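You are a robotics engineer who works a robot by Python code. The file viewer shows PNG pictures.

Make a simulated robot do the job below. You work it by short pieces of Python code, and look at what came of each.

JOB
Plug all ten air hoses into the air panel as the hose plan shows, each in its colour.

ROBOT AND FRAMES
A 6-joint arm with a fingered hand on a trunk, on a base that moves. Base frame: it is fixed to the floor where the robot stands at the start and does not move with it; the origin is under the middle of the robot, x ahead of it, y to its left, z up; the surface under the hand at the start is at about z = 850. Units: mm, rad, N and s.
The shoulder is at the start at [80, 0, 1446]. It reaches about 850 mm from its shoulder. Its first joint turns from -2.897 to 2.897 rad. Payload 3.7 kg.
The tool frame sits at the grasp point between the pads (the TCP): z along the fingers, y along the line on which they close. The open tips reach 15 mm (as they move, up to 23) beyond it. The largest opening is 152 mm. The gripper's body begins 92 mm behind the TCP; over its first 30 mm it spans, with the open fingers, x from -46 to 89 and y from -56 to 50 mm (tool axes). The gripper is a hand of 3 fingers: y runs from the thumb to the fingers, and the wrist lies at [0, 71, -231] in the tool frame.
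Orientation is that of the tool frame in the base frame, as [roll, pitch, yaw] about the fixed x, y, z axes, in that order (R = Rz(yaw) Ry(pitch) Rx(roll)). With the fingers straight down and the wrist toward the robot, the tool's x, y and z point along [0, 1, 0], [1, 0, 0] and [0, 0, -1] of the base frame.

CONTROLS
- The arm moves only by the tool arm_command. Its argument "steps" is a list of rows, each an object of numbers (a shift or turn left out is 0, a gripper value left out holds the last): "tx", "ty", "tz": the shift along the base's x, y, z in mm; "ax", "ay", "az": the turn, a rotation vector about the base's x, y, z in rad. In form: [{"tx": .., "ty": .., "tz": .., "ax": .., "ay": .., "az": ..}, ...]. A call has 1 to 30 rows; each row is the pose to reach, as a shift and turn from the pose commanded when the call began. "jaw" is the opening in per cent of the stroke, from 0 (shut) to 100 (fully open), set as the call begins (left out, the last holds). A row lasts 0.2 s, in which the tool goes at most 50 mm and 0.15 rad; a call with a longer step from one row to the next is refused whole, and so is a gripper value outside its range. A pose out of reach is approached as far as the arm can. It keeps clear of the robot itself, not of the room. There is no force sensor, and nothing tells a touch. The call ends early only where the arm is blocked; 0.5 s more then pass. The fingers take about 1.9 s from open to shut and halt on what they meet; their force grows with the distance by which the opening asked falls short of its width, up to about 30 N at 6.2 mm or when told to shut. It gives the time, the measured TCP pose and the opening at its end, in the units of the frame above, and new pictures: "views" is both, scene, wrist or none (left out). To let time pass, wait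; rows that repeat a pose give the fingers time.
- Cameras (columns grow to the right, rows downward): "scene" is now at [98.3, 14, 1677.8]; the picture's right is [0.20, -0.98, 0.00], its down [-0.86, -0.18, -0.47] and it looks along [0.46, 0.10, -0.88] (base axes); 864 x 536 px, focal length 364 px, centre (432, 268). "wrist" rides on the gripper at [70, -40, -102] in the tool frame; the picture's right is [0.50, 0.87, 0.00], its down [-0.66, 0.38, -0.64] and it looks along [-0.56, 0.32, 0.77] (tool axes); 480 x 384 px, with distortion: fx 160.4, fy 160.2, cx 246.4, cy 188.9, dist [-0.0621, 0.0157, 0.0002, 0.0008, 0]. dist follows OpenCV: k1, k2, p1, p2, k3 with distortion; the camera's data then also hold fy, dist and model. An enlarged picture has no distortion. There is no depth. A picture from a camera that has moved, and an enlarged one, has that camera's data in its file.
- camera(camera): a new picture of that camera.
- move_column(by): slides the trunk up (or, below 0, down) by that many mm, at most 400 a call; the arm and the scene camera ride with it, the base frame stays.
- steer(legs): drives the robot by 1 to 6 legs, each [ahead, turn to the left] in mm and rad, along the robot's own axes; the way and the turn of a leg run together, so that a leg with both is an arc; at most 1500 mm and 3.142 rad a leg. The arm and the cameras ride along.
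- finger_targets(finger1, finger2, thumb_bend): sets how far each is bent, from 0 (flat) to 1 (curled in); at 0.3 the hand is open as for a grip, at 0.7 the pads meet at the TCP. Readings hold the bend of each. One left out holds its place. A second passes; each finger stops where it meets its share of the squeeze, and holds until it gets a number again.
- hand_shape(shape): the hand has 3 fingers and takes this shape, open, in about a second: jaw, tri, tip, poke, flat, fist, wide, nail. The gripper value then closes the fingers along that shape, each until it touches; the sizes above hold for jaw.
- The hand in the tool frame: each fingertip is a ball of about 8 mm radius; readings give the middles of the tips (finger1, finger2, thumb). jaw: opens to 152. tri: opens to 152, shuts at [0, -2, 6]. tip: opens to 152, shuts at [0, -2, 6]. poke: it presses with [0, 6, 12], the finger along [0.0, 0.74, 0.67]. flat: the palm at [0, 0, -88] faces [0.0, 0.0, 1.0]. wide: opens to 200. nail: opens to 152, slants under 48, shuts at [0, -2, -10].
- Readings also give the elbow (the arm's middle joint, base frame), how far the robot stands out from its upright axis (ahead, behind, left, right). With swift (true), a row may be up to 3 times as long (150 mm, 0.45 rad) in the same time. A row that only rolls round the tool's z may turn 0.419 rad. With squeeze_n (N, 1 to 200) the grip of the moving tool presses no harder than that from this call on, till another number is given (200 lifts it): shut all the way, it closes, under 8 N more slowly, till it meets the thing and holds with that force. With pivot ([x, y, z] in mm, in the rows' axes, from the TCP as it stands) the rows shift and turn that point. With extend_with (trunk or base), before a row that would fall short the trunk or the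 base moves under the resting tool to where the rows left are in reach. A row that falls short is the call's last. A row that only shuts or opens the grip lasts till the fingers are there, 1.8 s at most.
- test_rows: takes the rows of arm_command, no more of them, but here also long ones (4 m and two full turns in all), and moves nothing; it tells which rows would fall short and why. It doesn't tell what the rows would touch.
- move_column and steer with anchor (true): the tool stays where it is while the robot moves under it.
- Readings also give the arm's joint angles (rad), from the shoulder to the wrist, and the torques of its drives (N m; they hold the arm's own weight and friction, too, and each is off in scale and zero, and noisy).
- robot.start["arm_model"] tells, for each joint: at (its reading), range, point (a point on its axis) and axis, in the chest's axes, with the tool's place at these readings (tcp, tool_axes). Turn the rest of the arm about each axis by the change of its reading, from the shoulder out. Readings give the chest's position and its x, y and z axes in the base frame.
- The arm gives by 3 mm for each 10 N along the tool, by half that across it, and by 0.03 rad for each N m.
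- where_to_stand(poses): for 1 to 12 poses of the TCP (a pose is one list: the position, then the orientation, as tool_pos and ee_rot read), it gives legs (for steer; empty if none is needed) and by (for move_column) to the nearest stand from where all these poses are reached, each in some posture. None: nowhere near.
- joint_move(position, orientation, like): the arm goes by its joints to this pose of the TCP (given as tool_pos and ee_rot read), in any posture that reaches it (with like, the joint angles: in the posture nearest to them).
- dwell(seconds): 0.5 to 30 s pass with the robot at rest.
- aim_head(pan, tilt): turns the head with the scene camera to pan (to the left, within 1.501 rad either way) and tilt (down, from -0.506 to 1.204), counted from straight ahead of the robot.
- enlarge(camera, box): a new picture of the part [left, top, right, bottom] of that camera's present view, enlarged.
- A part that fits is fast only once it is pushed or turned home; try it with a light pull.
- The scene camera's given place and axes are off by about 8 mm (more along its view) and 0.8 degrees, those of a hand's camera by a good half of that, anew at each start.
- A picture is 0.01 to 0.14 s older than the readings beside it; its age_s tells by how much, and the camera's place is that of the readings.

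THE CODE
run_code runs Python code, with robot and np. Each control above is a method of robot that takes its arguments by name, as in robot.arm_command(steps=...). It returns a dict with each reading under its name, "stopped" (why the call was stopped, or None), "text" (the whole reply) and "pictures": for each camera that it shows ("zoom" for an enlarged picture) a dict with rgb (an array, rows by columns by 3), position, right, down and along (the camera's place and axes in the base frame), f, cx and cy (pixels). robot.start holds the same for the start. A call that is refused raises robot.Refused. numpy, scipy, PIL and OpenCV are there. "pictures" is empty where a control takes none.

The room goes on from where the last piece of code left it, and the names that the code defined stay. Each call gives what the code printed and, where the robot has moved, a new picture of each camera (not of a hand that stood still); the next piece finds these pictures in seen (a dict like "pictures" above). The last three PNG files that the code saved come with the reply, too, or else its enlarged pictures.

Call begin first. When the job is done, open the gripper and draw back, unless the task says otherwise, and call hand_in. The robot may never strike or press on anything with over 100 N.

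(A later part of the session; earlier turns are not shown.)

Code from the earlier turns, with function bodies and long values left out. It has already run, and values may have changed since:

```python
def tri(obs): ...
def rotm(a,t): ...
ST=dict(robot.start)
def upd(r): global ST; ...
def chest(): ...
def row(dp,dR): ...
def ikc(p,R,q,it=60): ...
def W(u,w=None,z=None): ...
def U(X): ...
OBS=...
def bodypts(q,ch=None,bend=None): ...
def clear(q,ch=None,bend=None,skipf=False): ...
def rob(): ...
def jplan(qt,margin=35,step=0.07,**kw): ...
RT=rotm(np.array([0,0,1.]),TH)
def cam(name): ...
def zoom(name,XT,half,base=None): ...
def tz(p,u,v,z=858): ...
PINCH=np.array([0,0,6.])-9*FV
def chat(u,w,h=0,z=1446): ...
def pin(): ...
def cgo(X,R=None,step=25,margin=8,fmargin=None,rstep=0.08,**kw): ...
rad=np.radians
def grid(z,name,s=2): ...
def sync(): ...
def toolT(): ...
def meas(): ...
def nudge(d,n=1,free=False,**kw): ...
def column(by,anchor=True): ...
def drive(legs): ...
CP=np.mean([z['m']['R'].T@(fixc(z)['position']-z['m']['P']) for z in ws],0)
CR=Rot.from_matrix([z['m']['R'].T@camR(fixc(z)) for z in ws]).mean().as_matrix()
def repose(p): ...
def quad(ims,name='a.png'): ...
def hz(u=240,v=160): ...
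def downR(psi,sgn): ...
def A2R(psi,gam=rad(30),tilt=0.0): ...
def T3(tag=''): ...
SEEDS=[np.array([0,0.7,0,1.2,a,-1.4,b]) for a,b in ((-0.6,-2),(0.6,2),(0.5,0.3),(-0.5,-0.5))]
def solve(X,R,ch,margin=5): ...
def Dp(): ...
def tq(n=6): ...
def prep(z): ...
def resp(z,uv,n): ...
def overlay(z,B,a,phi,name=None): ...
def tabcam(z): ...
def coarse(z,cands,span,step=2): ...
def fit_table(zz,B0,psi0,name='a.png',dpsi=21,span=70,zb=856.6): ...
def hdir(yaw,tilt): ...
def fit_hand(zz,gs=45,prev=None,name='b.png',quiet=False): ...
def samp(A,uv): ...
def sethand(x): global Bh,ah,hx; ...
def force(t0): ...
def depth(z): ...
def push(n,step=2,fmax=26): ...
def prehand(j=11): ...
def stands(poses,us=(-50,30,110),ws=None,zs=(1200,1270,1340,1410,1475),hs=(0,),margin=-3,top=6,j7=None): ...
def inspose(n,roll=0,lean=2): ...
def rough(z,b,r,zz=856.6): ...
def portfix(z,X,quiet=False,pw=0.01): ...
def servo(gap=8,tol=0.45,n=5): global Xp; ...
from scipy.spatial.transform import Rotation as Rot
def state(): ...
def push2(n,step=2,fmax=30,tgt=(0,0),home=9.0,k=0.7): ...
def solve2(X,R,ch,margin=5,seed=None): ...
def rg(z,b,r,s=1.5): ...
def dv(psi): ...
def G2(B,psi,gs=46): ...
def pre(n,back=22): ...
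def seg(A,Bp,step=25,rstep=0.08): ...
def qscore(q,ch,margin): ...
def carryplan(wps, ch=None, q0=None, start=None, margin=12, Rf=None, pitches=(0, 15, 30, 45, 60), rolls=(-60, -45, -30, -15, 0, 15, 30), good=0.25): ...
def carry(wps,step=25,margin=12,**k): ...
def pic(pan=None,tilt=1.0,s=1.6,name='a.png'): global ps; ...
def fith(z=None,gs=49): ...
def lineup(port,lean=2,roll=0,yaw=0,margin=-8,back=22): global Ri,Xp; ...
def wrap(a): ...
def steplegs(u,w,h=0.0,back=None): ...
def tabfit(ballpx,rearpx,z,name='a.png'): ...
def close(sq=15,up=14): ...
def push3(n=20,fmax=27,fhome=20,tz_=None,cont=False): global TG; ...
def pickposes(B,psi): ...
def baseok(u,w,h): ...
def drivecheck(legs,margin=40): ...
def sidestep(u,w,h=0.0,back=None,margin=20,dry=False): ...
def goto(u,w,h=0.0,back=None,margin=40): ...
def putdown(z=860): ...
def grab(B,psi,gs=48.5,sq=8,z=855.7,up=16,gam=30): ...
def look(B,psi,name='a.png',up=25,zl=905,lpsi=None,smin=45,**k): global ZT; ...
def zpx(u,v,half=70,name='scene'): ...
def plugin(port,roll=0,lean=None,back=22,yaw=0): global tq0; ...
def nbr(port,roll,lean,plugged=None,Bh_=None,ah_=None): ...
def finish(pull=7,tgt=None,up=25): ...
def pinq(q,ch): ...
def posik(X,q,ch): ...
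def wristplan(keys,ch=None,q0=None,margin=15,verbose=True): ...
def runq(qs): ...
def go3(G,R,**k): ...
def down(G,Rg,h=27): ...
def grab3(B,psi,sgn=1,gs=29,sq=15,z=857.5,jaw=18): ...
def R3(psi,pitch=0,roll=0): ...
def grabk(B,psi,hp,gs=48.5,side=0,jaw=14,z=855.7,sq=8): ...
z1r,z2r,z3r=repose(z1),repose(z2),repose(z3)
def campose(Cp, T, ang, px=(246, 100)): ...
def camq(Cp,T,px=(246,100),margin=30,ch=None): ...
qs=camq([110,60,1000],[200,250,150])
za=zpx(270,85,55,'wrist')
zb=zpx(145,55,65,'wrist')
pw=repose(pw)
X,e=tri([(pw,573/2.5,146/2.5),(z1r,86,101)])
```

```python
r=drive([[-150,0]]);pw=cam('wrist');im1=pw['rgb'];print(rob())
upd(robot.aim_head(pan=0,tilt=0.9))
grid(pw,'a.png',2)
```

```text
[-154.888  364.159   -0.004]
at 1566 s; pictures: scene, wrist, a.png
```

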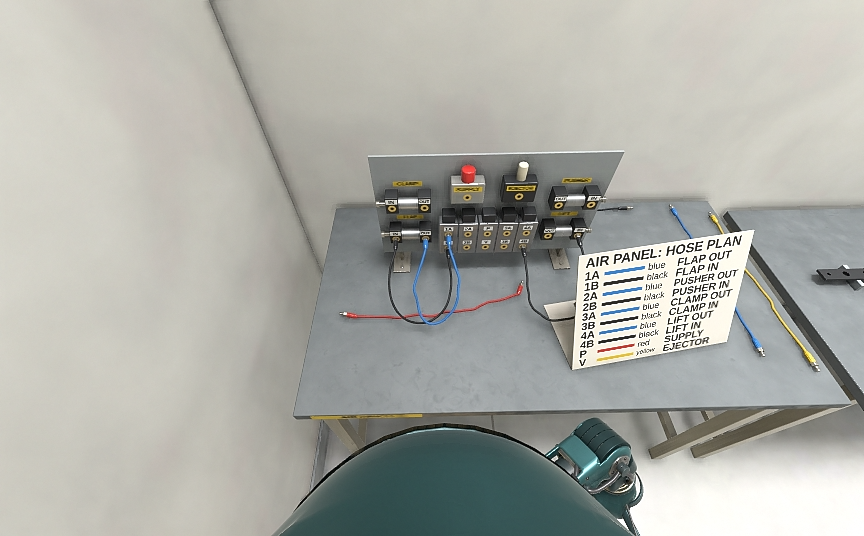

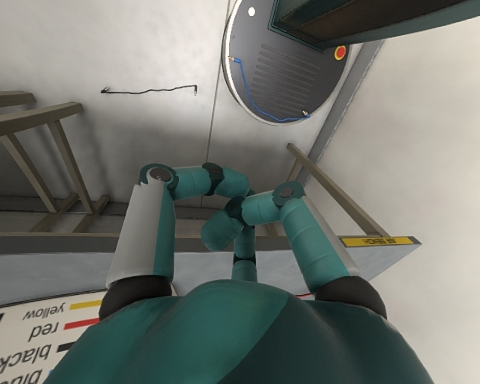

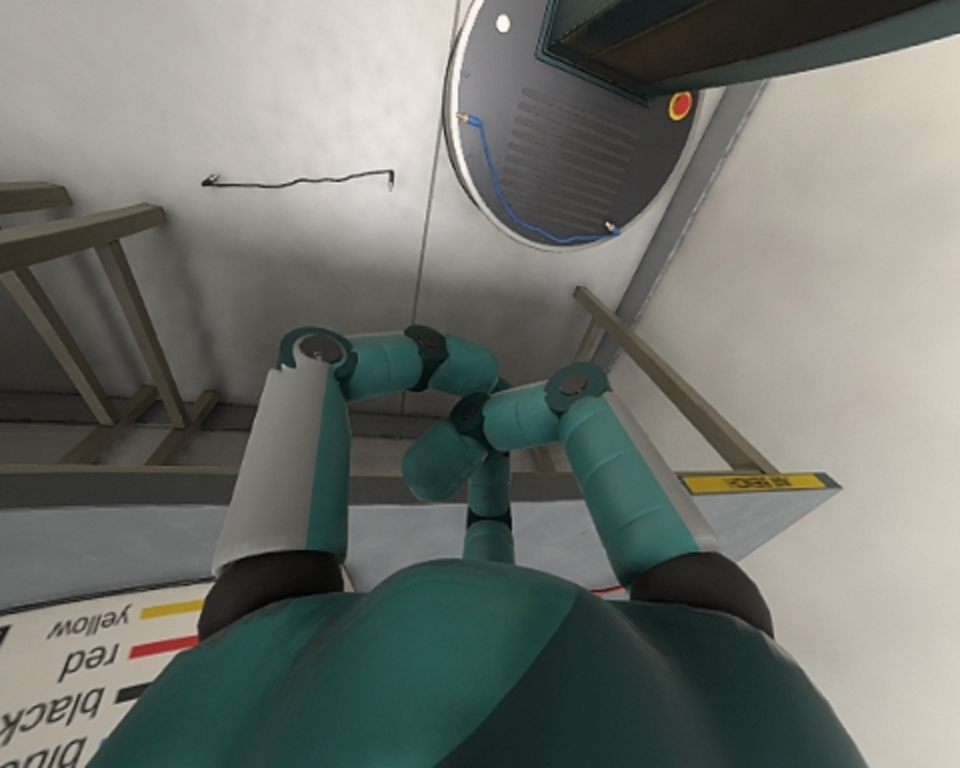

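```python
r=drive([[-250,0]]);print(rob())
OBS['under']=([214,-2200,0],[915,682,800])
r0=rob();Bb=np.array([r0[0]+73,r0[1]-243,267.]);psb=rad(-90)
for z in (800,850,900,950,1000,1050):
    ch=chat(r0[0],r0[1],r0[2],z)
    for nm,R in (('3+',downR(psb,1)),('3-',downR(psb,-1)),('A2',A2R(psb))):
        G=Bb-29*dv(psb);b=solve(G,R,ch,-50);b2=solve(G+[0,0,70],R,ch,-50)
        print(z,nm,None if b is None else (round(b[0],2),b[1].round(2)),None if b2 is None else round(b2[0],2))
print(ST['chest position'],ST['trunk travel left (down, up)'])
```

```text
[-407.918  363.634   -0.005]
800 3+ (0.02, array([ 1.92, -0.18,  0.  ,  2.  ,  0.72, -1.98,  1.46])) None
800 3- (0.05, array([ 1.25, -0.23,  0.  ,  2.04, -0.72, -1.95, -1.49])) None
800 A2 (np.float64(-0.05), array([ 1.26, -0.35,  0.  ,  2.13, -0.68, -1.6 , -1.87])) 0.0
850 3+ (np.float64(0.11), array([ 1.92, -0.19,  0.  ,  1.81,  0.68, -1.84,  1.33])) None
850 3- (np.float64(0.07), array([ 1.25, -0.23,  0.  ,  1.85, -0.68, -1.81, -1.36])) None
850 A2 (np.float64(-0.05), array([ 1.26, -0.35,  0.  ,  1.94, -0.68, -1.45, -1.75])) -0.04
900 3+ (np.float64(0.14), array([ 1.92, -0.16,  0.  ,  1.6 ,  0.65, -1.69,  1.21])) 0.11
900 3- (np.float64(0.09), array([ 1.25, -0.21,  0.  ,  1.64, -0.66, -1.66, -1.24])) 0.06
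900 A2 (np.float64(-0.02), array([ 1.26, -0.32,  0.  ,  1.72, -0.71, -1.31, -1.63])) -0.05
950 3+ (np.float64(0.19), array([ 1.92, -0.11,  0.  ,  1.34,  0.65, -1.53,  1.09])) 0.12
950 3- (np.float64(0.15), array([ 1.25, -0.15,  0.  ,  1.38, -0.66, -1.5 , -1.12])) 0.08
950 A2 (np.float64(0.04), array([ 1.26, -0.26,  0.  ,  1.48, -0.75, -1.17, -1.5 ])) -0.03
1000 3+ (np.float64(0.29), array([ 1.92, -0.01,  0.  ,  1.01,  0.67, -1.34,  0.95])) 0.17
1000 3- (np.float64(0.24), array([ 1.25, -0.06,  0.  ,  1.06, -0.68, -1.33, -0.98])) 0.12
1000 A2 (np.float64(0.13), array([ 1.26, -0.17,  0.  ,  1.17, -0.83, -1.02, -1.33])) 0.01
1050 3+ None 0.25
1050 3- (np.float64(0.21), array([ 1.25,  0.17,  0.  ,  0.46, -0.78, -1.05, -0.71])) 0.2
1050 A2 (np.float64(0.3), array([ 1.26,  0.  ,  0.  ,  0.71, -1.01, -0.84, -1.03])) 0.09
[-477.0, 278.8, 1468.8] [-830.0, 10.0]
at 1567 s; pictures: scene, wrist
```

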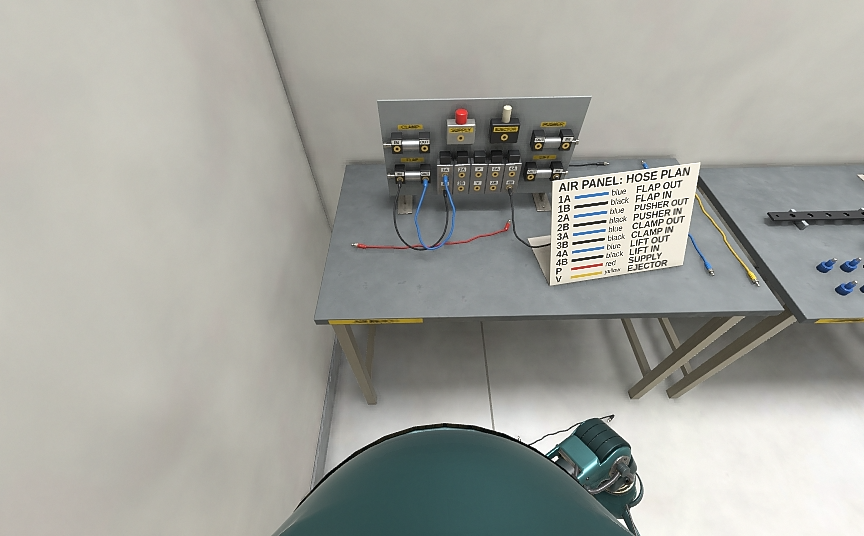

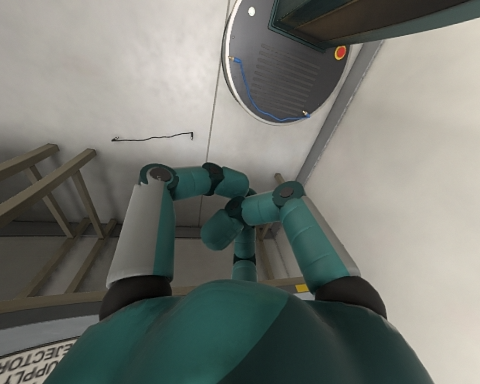

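```python
upd(robot.arm_command(steps=[{}]*4,jaw=18,squeeze_n=200));T3()
column(-300,False);column(-140,False);print(ST['chest position'],pin()[0].round())
R=downR(psb,-1);X=Bb-29*dv(psb);X[2]=390
b=solve(X,R,chest(),0);print(b)
jplan(b[1]);cgo(X,R);pw=repose(cam('wrist'));grid(pw,'a.png',2);print(ST['chest position'])
```

```text
1569.0 26.5 [0.69, 0.69, 0.54] [[18.3, 11.2, -10.2], [-18.8, 11.3, -10.0], [-0.1, -22.7, -9.8]]
[-470.8, 279.9, 1031.4] [-220.   92.  462.]
(np.float64(0.10331031913704153), array([ 1.252, -0.197,  0.   ,  1.596, -0.659, -1.637, -1.218]), 337.0)
[-470.7, 279.9, 1031.3]
at 1580 s; pictures: scene, wrist, a.png
```

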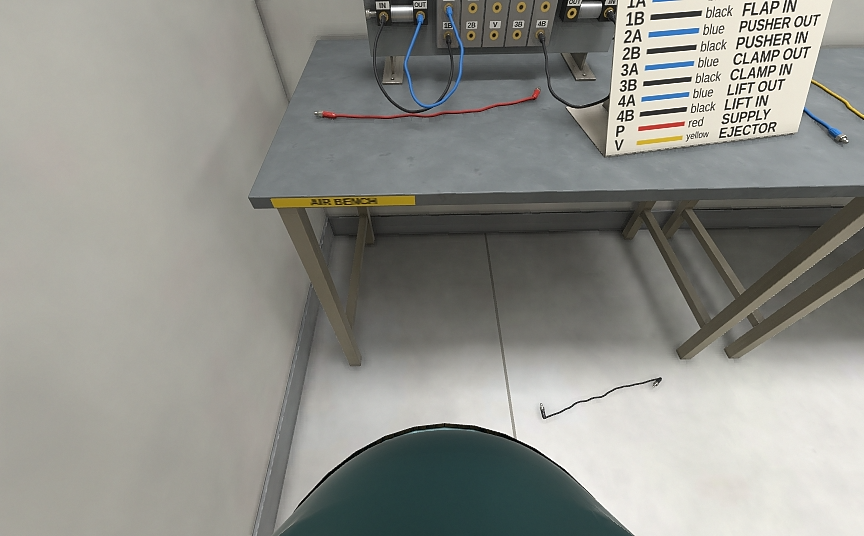

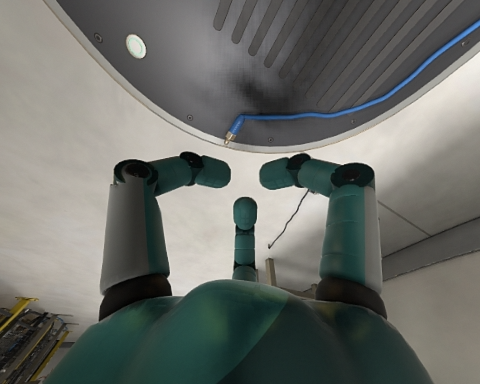

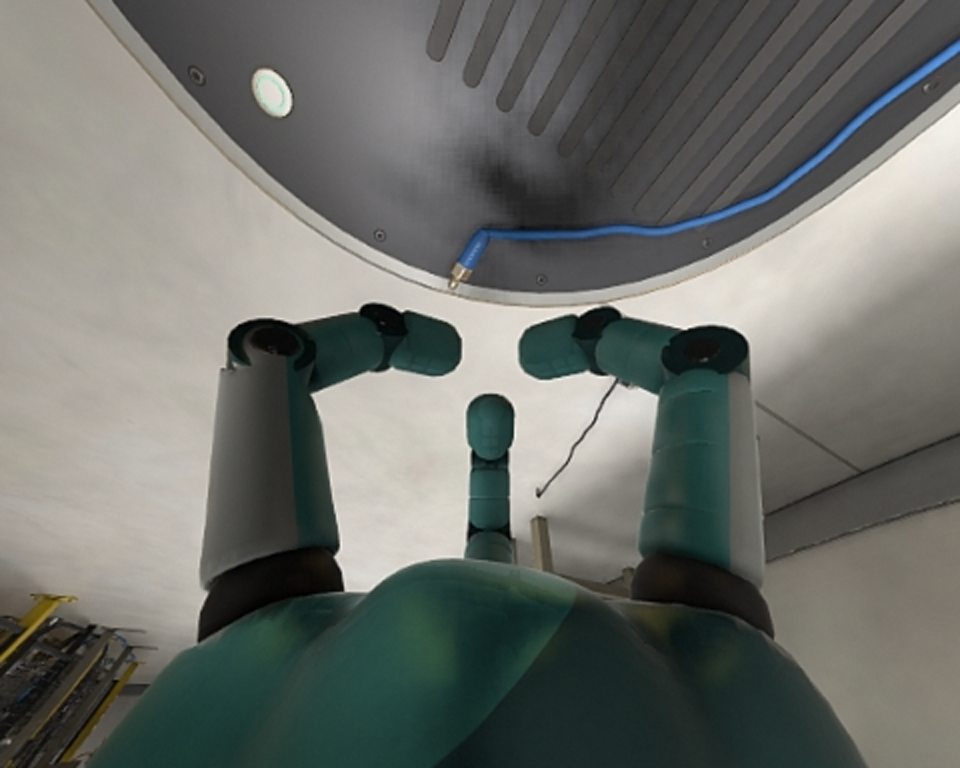

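```python
M=Bb-22*dv(psb)
X1=X+[25,-35,-50];cgo(X1,R);za=repose(zoom('wrist',M,35));grid(za,'a.png',2)
X2=X+[-45,0,-50];cgo(X2,R);zb=repose(zoom('wrist',M,35));grid(zb,'b.png',2)
p0,R0=toolT();d=np.array([X[0],X[1],268])-pin()[0]
print(robot.test_rows(steps=[row(RT@(d*[1,1,0]),np.eye(3)),row(RT@(d*[1,1,0.5]),np.eye(3)),row(RT@(d*[1,1,0.8]),np.eye(3)),row(RT@d,np.eye(3))])['text'])
```

```text
every row is in reach
fingertips at the last pose, as now bent (base frame): [[-348.0, 110.0, 268.0], [-341.0, 74.0, 268.0], [-377.0, 86.0, 268.0]]
at 1582 s; pictures: scene, wrist, a.png, b.png
```

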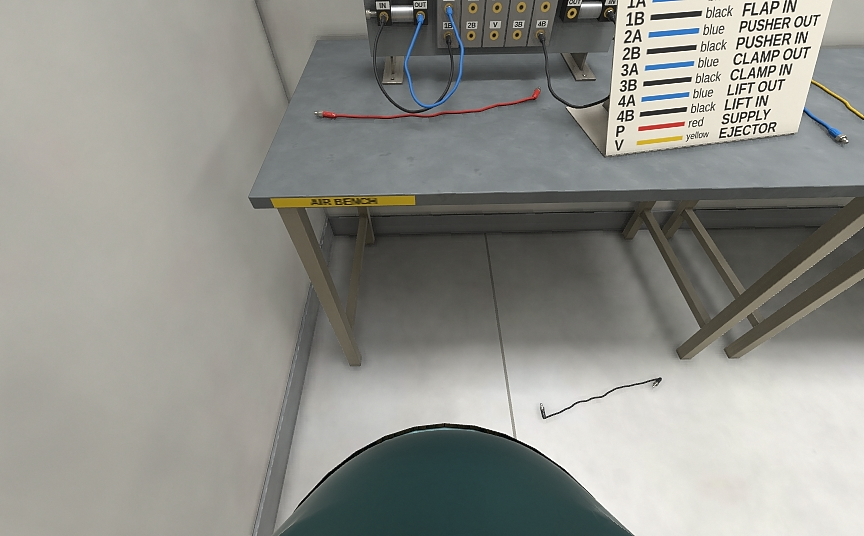

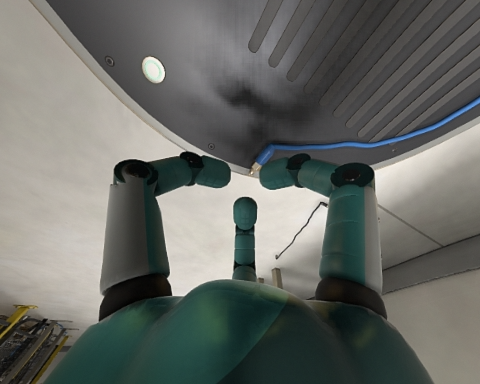

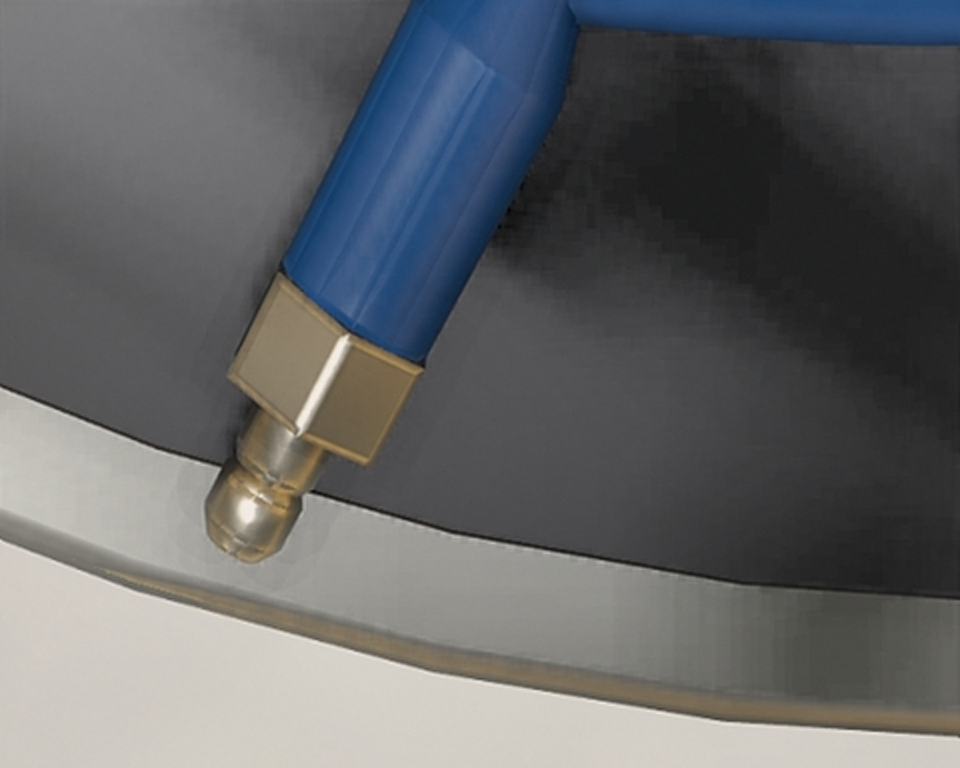

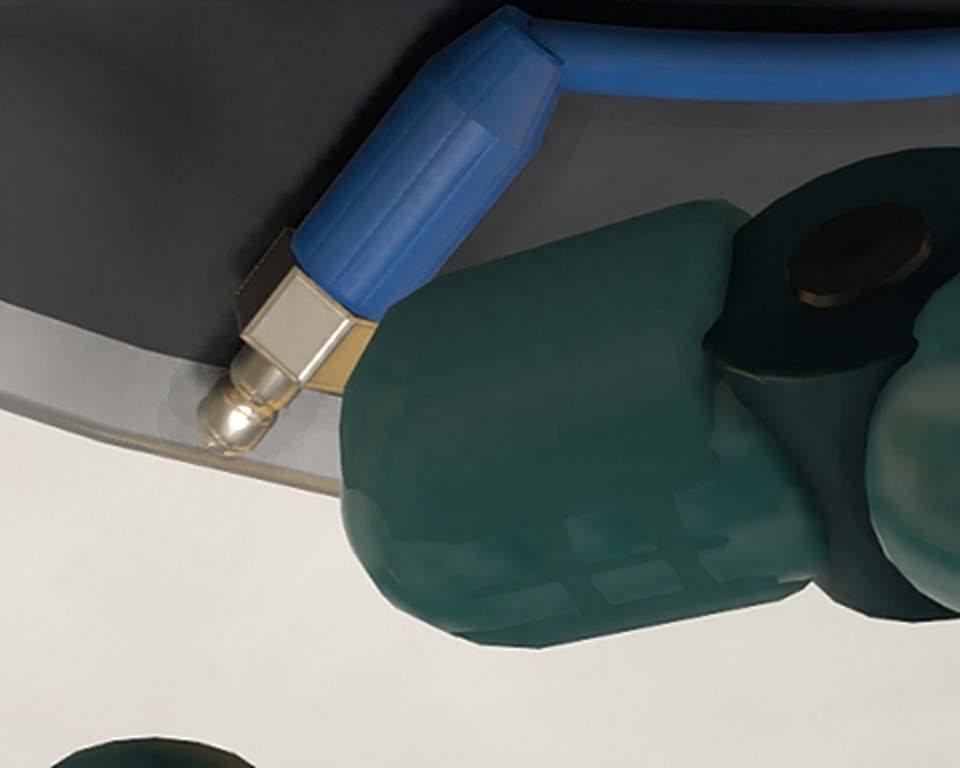

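```python
Xb,e=tri([(za,252/2,514/2),(zb,235/2,415/2)]);Xb=U(Xb);print(Xb.round(1),e)
Xh,e=tri([(za,345/2,336/2),(zb,352/2,318/2)]);print('hex corner',U(Xh).round(1),e)
for zz in (Xb[2]-2,Xb[2],Xb[2]+2):
    Bq,ps=rough(za,(126,257),(245,15),zz)
    print(zz,fit_table2(za,Bq,ps,'a.png',zb=zz,quiet=True),fit_table2(zb,Bq,ps,'b.png',zb=zz,quiet=True))
```

```text
[-348.   120.9  252.1] [0.1, 0.1]
hex corner [-347.   139.8  259.2] [0.0, 0.0]
rough [-348.   120.2  250.1] -92.0 41.9
250.14465638833897 (array([-348.232,  120.194,  250.258]), np.float64(-1.6271124625265272), 58.90774434131264) (array([-348.076,  120.946,  252.28 ]), np.float64(-1.611027220535862), 68.20933005787222)
rough [-348.   120.9  252.1] -92.0 41.5
252.14465638833897 (array([-348.226,  120.889,  252.137]), np.float64(-1.6264191049291097), 60.14115994501651) (array([-348.322,  121.213,  252.981]), np.float64(-1.6131233131328917), 66.61138689644156)
rough [-348.   121.7  254.1] -92.0 41.0
254.14465638833897 (array([-348.162,  121.498,  253.835]), np.float64(-1.6251658865434064), 57.400000000000006) (array([-348.814,  121.858,  254.272]), np.float64(-1.6142063375006306), 68.86680696177649)
at 1582 s; pictures: a.png, b.png
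```

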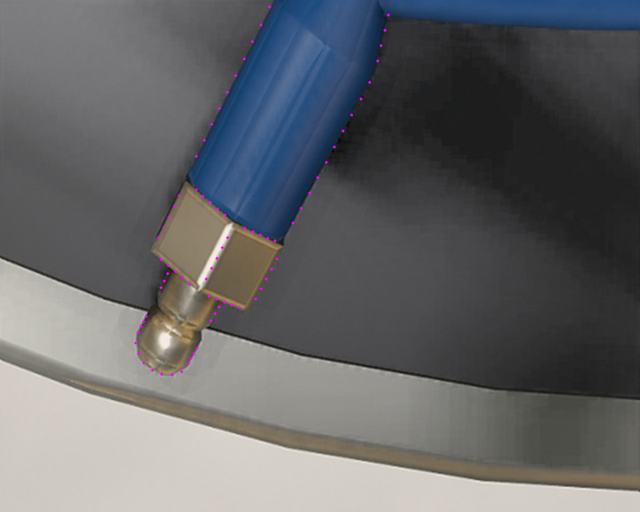

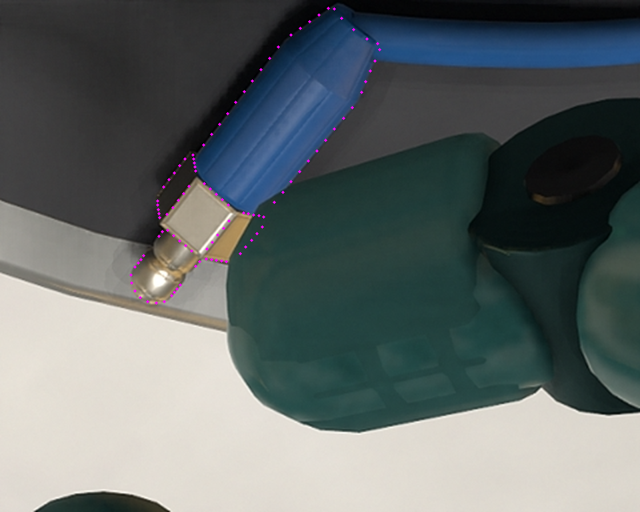

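```python
Bb=np.array([-348.2,121.0,252.3]);psb=rad(-92.8)
print([tz(zb,*p,250).round(1) for p in ((280,29),(380,32),(478,32))])
def pre3(B,psi,sgn=-1,gs=27,jaw=18,yc=-4.5,dz=0.9):
    G=B-gs*dv(psi);G[2]=B[2]+dz;Rg=downR(psi,sgn);G=G+Rg@(PINCH-np.array([0,yc,-10]))
    upd(robot.arm_command(steps=[{}]*3,jaw=jaw,squeeze_n=200));cgo(G+[0,0,27],Rg);cgo(G+[0,0,8],Rg,step=7,fmargin=-8);return G,Rg
G,Rg=pre3(Bb,psb,-1,25);t0=tq(2);z=hz(245,180);grid(z,'a.png',2);print(meas().round(1),G.round(1))
print(fit_table2(z,Bb,psb,'b.png',zb=252.3,quiet=True))
```

```text
[array([-342.4,  167.7,  250. ]), array([-326.4,  176.5,  250. ]), array([-311.2,  185.6,  250. ])]
[-345.6  141.3  260.9] [-346.3  139.9  253.2]
(array([-347.779,  119.883,  253.701]), np.float64(-1.6273265958518666), 71.15331502922365)
at 1586 s; pictures: scene, wrist, a.png, b.png
```

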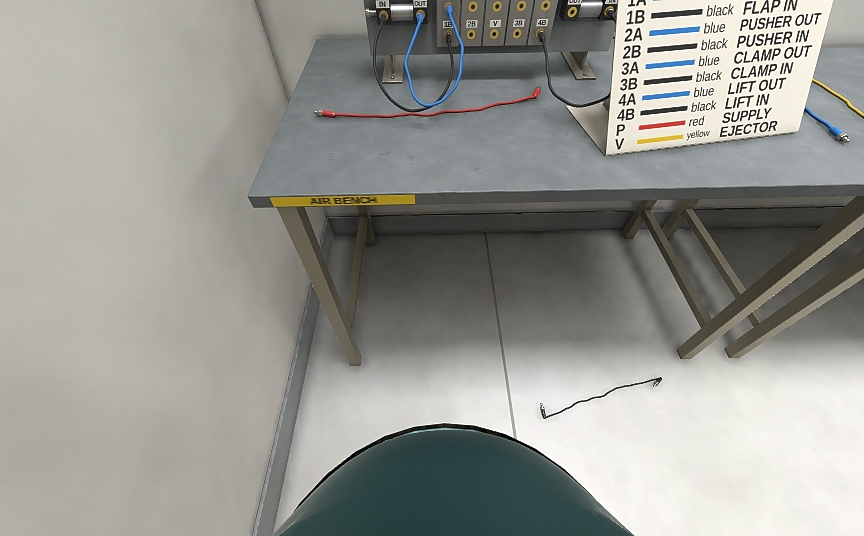

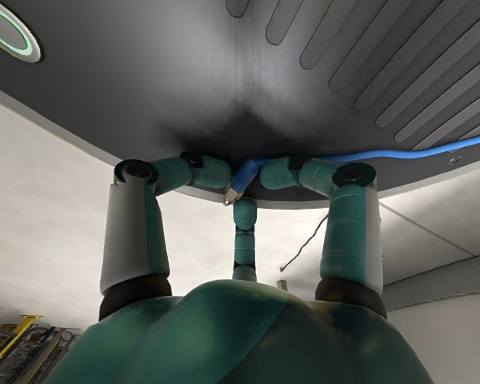

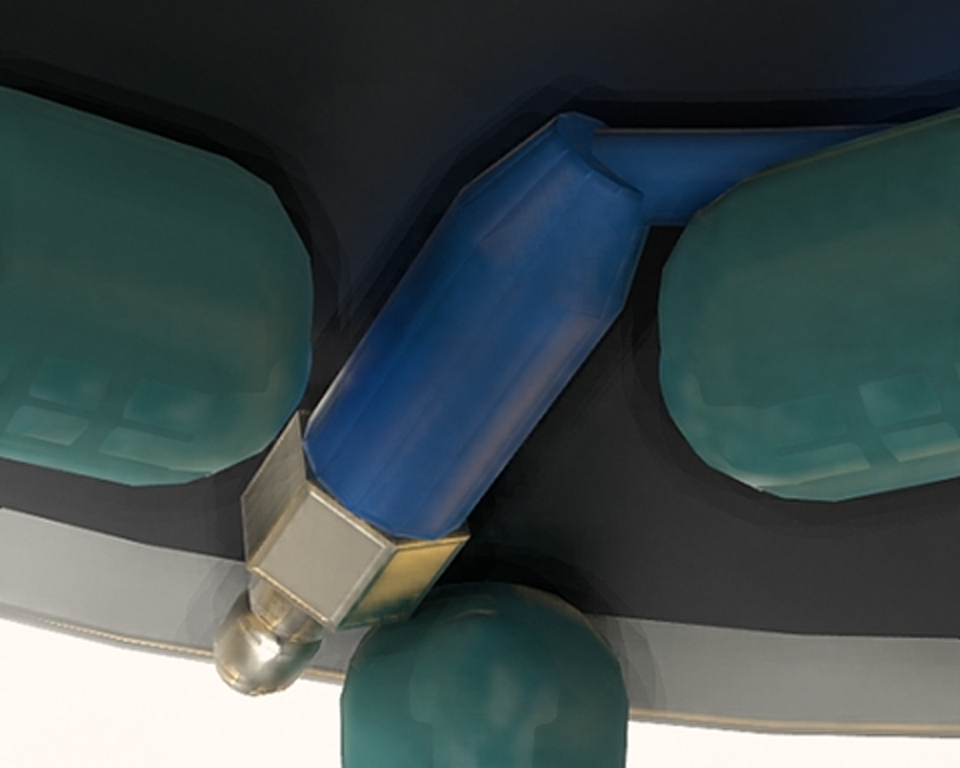

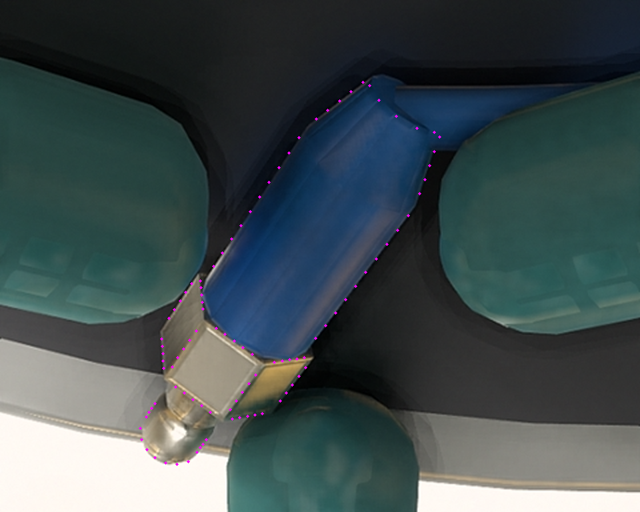

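```python
def close3(dn=7.5,sq=15,up=25):
    nudge([0,0,-dn],3);ims=[hz(245,180)['rgb']];print('z',meas()[2].round(1),'F',force(t0).round(0))
    upd(robot.arm_command(steps=[{}]*4,jaw=0,squeeze_n=sq));T3(Dp());ims.append(hz(245,180)['rgb']);nudge([0,0,up],3);T3(Dp());ims+=[hz(245,180)['rgb'],cam('wrist')['rgb']];quad(ims)
close3(7.3)
```

```text
would meet the robot's body; short by 4.0 mm and 0.0 rad)
joints allow a turn about the tool's z of: [0.524, -1.396]
trunk travel left (down, up): [-390.0, 450.0]
robot x, y, heading: [-469.4, 279.3, 0.187]
stands out: [268.0, 268.0, 304.0, 304.0]
chest position: [-471.0, 280.1, 1029.8]
chest axes: [[0.9822, 0.1879, 0.0], [-0.1879, 0.9822, 0.0001], [0.0, -0.0001, 1.0]]
head pan, tilt: [0.0, 0.899]
Traceback (most recent call last):
  File "code261", line 4, in <module>
    close3(7.3)
    ~~~~~~^^^^^
  File "code261", line 2, in close3
    nudge([0,0,-dn],3);ims=[hz(245,180)['rgb']];print('z',meas()[2].round(1),'F',force(t0).round(0))
    ~~~~~^^^^^^^^^^^^^
  File "code44", line 20, in nudge
    p,R=toolT();return runposes([(p+np.array(d,float)*(i+1)/n,R) for i in range(n)],free=free,**kw)
                       ~~~~~~~~^^^^^^^^^^^^^^^^^^^^^^^^^^^^^^^^^^^^^^^^^^^^^^^^^^^^^^^^^^^^^^^^^^^^
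  File "code57", line 6, in runposes
    if r['stopped'] or 'short' in r['text']: sync();print(r['text'][-400:]);raise RuntimeError(r['stopped'] or 'short')
                                                                            ^^^^^^^^^^^^^^^^^^^^^^^^^^^^^^^^^^^^^^^^^^^
RuntimeError: short
at 1587 s; pictures: scene, wrist
```

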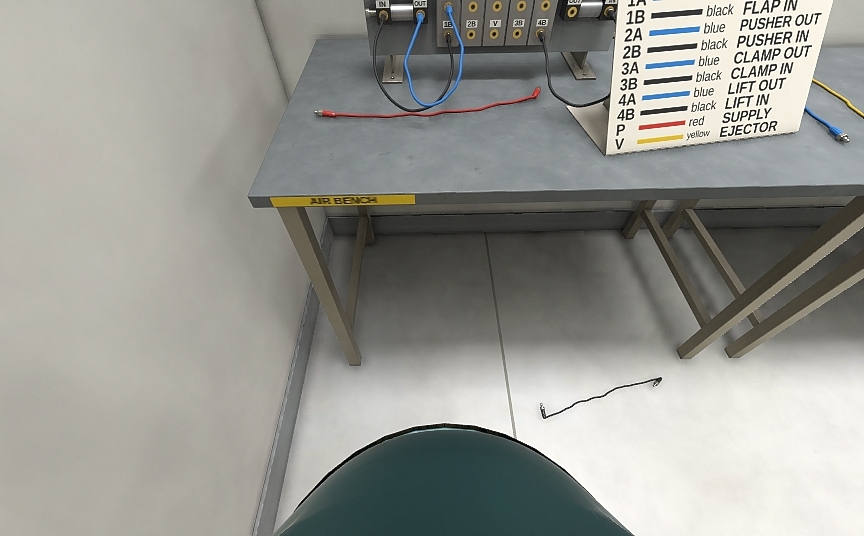

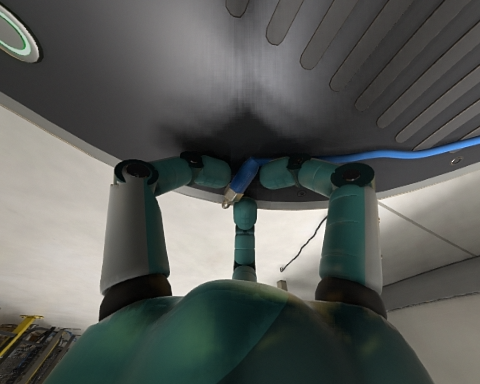

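```python
print(meas().round(1));nudge([0,0,40],3);nudge([0,0,70],3)
r0=rob();Bl=np.array([r0[0]+178,r0[1]+140,270.])
qs=camq(Bl+[70,-110,170],Bl,px=(246,110));print(len(qs),qs[0].round(2),pinq(qs[0],chest())[0].round())
def lowz(qt,n=20):
    q=np.array(ST['joint angles']);ch=chest();return min((lambda A:(A[:,2]-A[:,3]).min())(bodypts(q+(qt-q)*s,ch)) for s in np.linspace(0,1,n))
print([round(lowz(q)) for q in qs[:8]])
```

```text
[-345.7  141.3  260. ]
13 [-0.49 -0.13  0.    1.49 -0.19 -1.41 -1.84] [-167.  499.  370.]
[344, 344, 344, 344, 334, 334, 334, 334]
at 1589 s; pictures: scene, wrist
```

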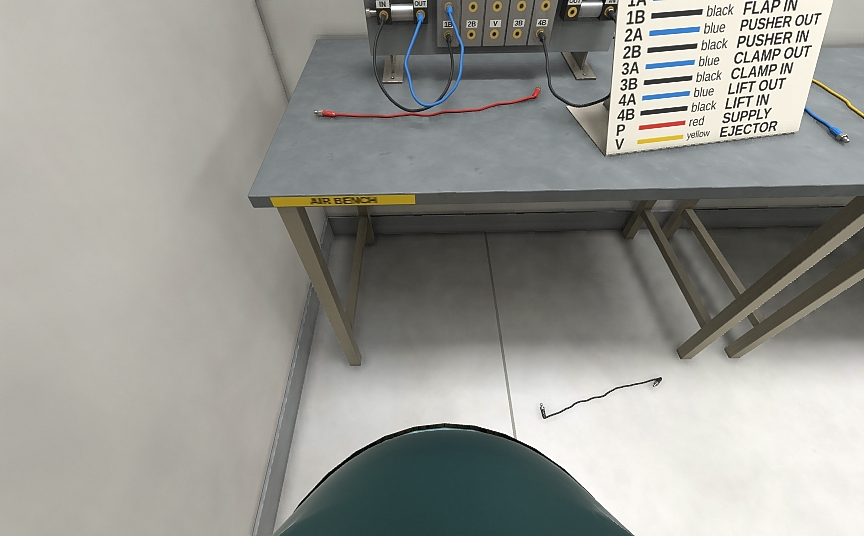

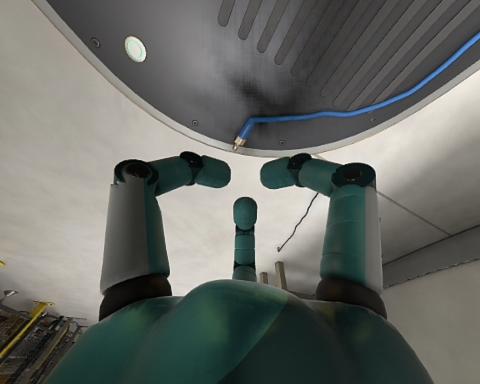

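```python
jplan(qs[0]);X,R=pin();za=repose(zoom('wrist',Bl,45));grid(za,'a.png',2)
cgo(X+[10,70,-10],R);zb=repose(zoom('wrist',Bl,45));grid(zb,'b.png',2)
```

```text
at 1596 s; pictures: scene, wrist, a.png, b.png
```

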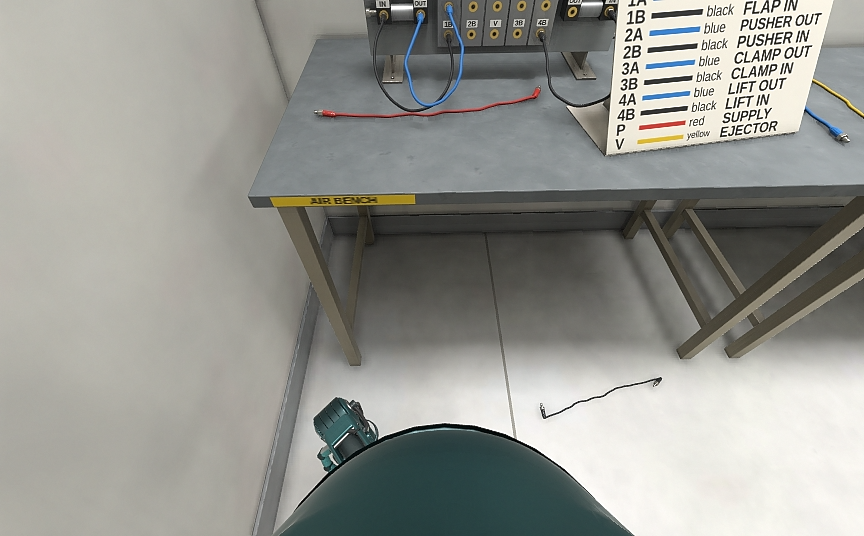

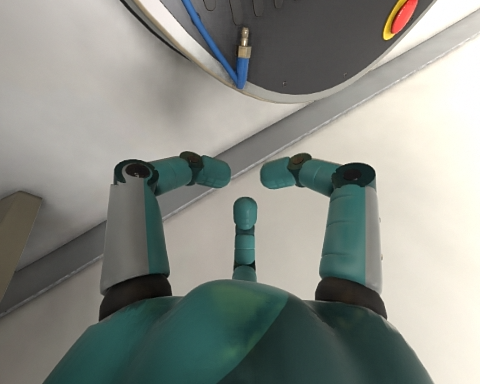

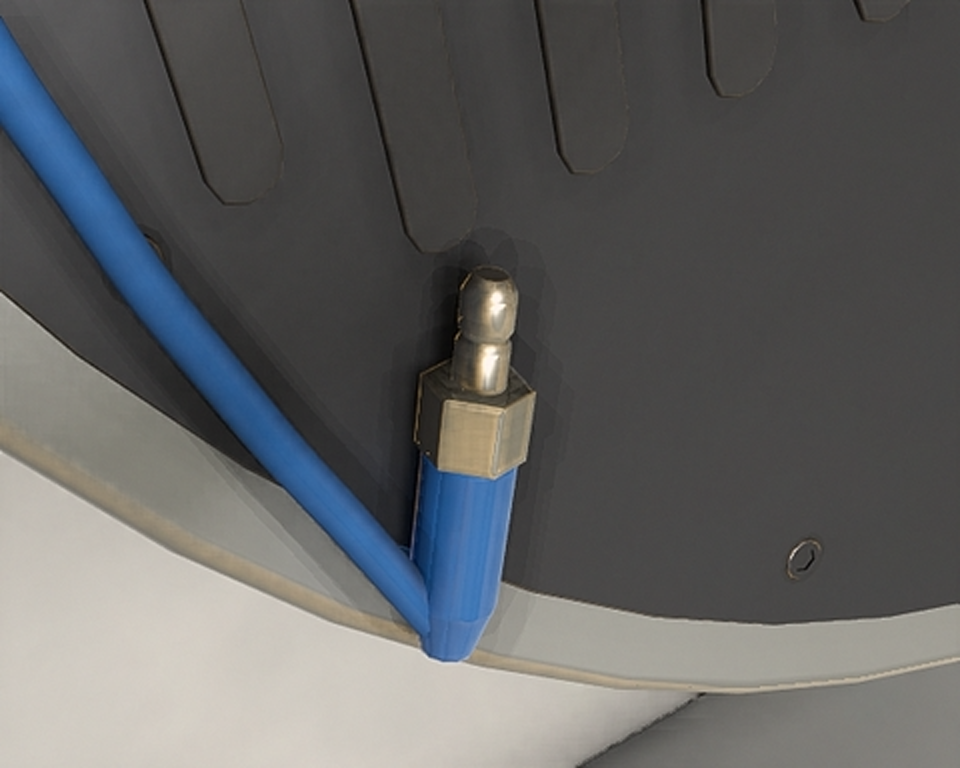

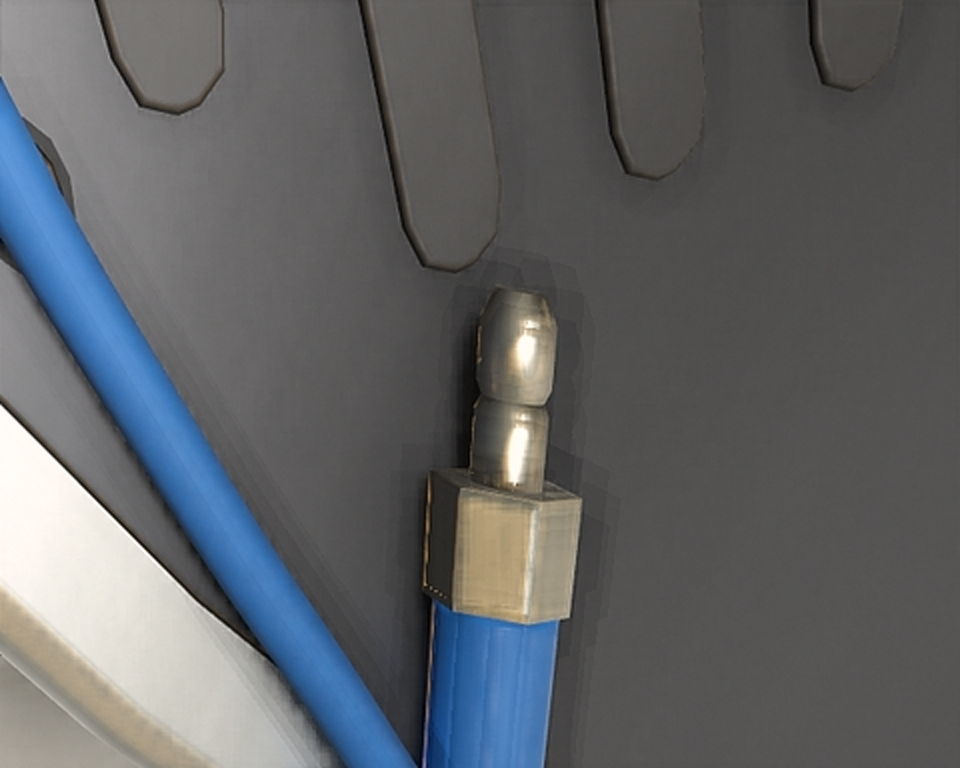

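```python
Xb,e=tri([(za,489/2,303/2),(zb,517/2,345/2)]);Xb=U(Xb);print(Xb.round(1),e)
Xh,e=tri([(za,495/2,477/2),(zb,528/2,622/2)]);print(U(Xh).round(1),e)
Bq,ps=rough(za,(489/2,303/2),(452/2,648/2),252.3)
print(fit_table2(za,Bq,ps,'a.png',zb=252.3,quiet=True))
r0=rob();print(r0)
print([(tz(za,x/2,y/2,246)-[r0[0],r0[1],0]).round(1) for x,y in ((0,455),(180,553),(420,642),(700,692),(958,668))])
print([np.linalg.norm((tz(za,x/2,y/2,246)-[r0[0],r0[1],0])[:2]).round(1) for x,y in ((0,455),(180,553),(420,642),(700,692),(958,668))])
```

```text
[-241.8  505.6  249.5] [0.7, 0.7]
[-234.8  523.3  256.2] [0.7, 0.7]
rough [-241.4  504.3  252.3] -111.0 46.7
(array([-241.418,  503.884,  252.348]), np.float64(-1.9370615583101174), 75.6632915118634)
[-407.623  363.577   -0.005]
[array([228.6, 132.4, 246. ]), array([213.3, 154.5, 246. ]), array([185.3, 185.7, 246. ]), array([139.9, 223.3, 246. ]), array([ 84.8, 251.7, 246. ])]
[np.float64(264.2), np.float64(263.4), np.float64(262.3), np.float64(263.5), np.float64(265.6)]
at 1596 s; pictures: a.png
```

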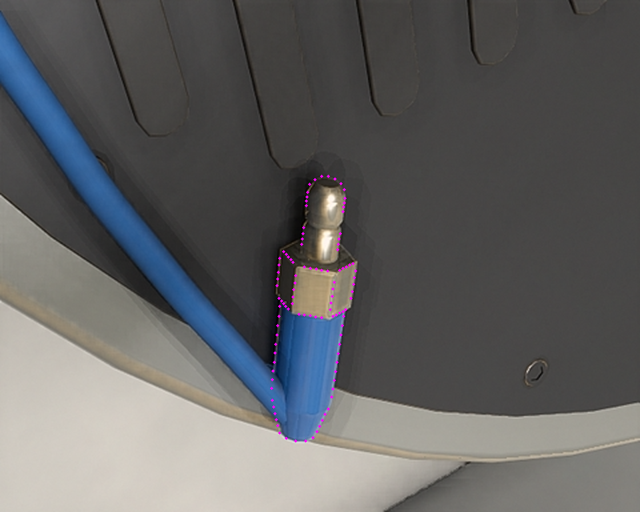

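```python
nudge([0,0,20],2)
Rg=downR(psb,-1);X=Bb-29*dv(psb);X[2]=380;b=solve(X,Rg,chest(),0);print(lowz(b[1]))
jplan(b[1]);cgo(X,Rg)
G,Rg=pre3(Bb,psb,-1,25);t0=tq(2);print(meas().round(1))
ims=[hz(245,180)['rgb']]
upd(robot.arm_command(steps=[{}]*4,jaw=0,squeeze_n=3));T3(Dp());ims.append(hz(245,180)['rgb']);print(meas().round(1),force(t0).round(0));quad(ims)
```

```text
352.32202344002553
[-346.8  137.6  261.6]
29.9 1609.8 15.6 [0.73, 0.72, 0.56] [[10.7, 6.2, -9.7], [-13.0, 7.8, -10.5], [0.1, -19.1, -9.4]]
[-346.8  137.6  261.5] [ 0. -0.  0.]
at 1610 s; pictures: scene, wrist, a.png
```

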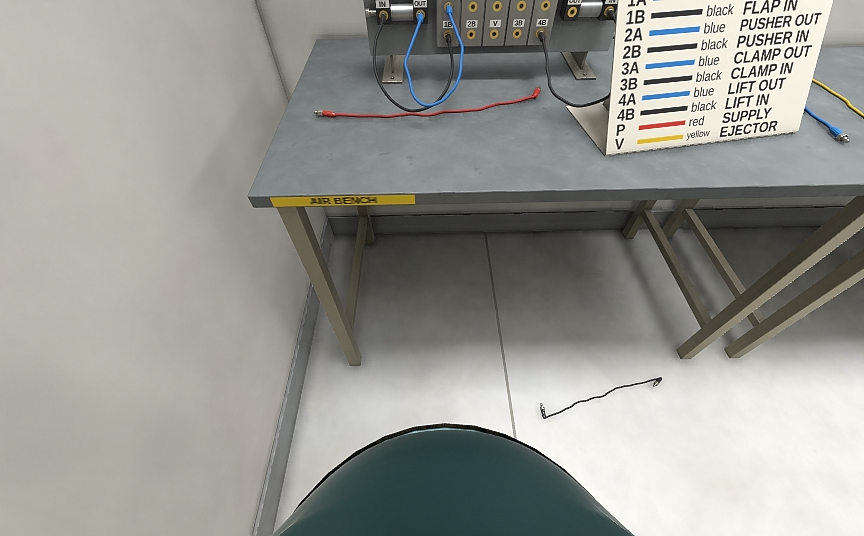

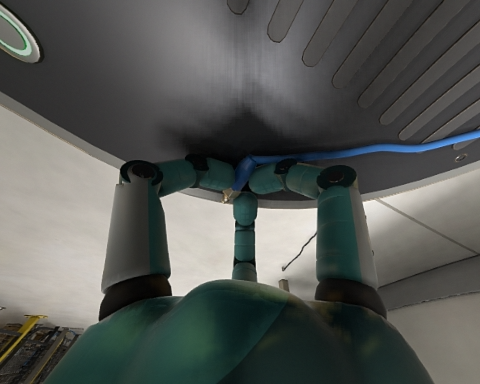

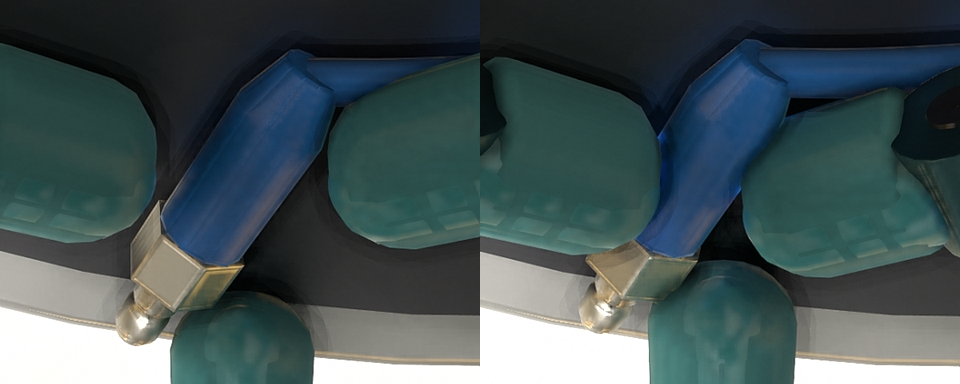

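```python
upd(robot.arm_command(steps=[{}]*3,jaw=18));dz=260.3-meas()[2];print(dz);nudge([0,0,dz],2);print(meas().round(1))
upd(robot.arm_command(steps=[{}]*4,jaw=0,squeeze_n=5));T3(Dp());ims=[hz(245,180)['rgb']]
nudge([0,0,10],4);T3(Dp());ims.append(hz(245,180)['rgb']);quad(ims)
```

```text
-1.2235165504896486
[-347.7  139.4  259.2]
29.6 1613.8 14.9 [0.74, 0.73, 0.56] [[9.3, 4.6, -10.6], [-13.2, 7.3, -11.2], [0.1, -19.1, -10.1]]
29.1 1614.9 14.6 [0.74, 0.73, 0.56] [[9.3, 4.6, -10.6], [-11.9, 7.4, -11.3], [0.1, -19.1, -10.1]]
at 1615 s; pictures: scene, wrist, a.png
```

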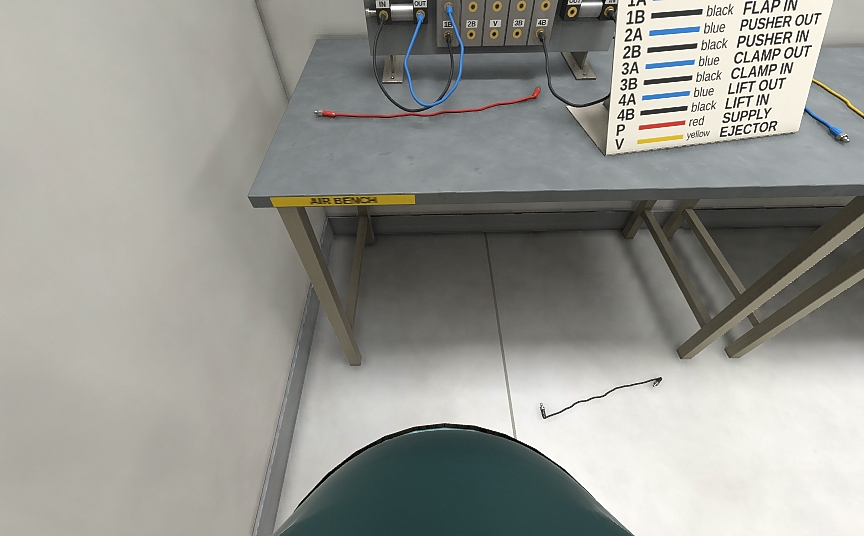

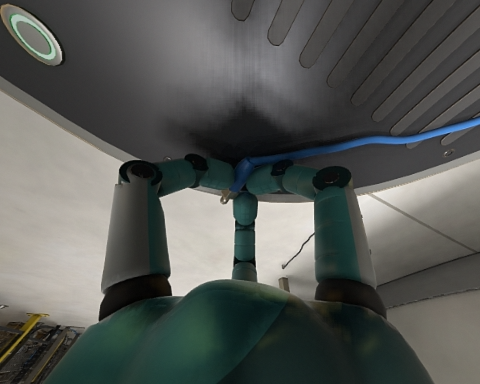

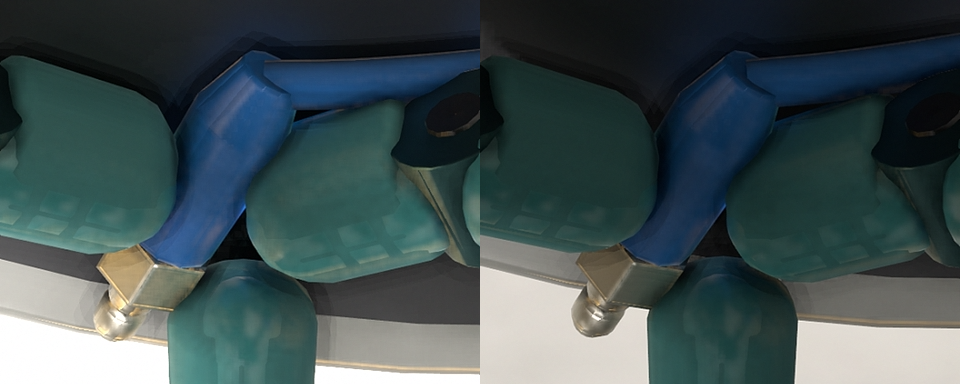

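```python
nudge([0,0,50],4);ims=[hz(245,180)['rgb']];T3(Dp())
X,R=pin();cgo(X+[60,60,60],R,step=15);ims.append(hz(245,180)['rgb']);T3(Dp())
column(150,False);ims.append(hz(245,180)['rgb']);T3(Dp());ims.append(cam('wrist')['rgb']);quad(ims);print(pin()[0])
```

```text
29.1 1616.1 14.5 [0.74, 0.73, 0.56] [[9.3, 4.6, -10.6], [-11.9, 7.4, -11.3], [0.1, -19.1, -10.1]]
29.1 1618.0 14.5 [0.74, 0.73, 0.56] [[9.3, 4.6, -10.6], [-11.9, 7.4, -11.3], [0.1, -19.1, -10.1]]
29.1 1620.3 14.5 [0.74, 0.73, 0.56] [[9.3, 4.6, -10.6], [-11.9, 7.4, -11.3], [0.1, -19.1, -10.1]]
[-288.611  200.135  530.524]
at 1620 s; pictures: scene, wrist, a.png
```

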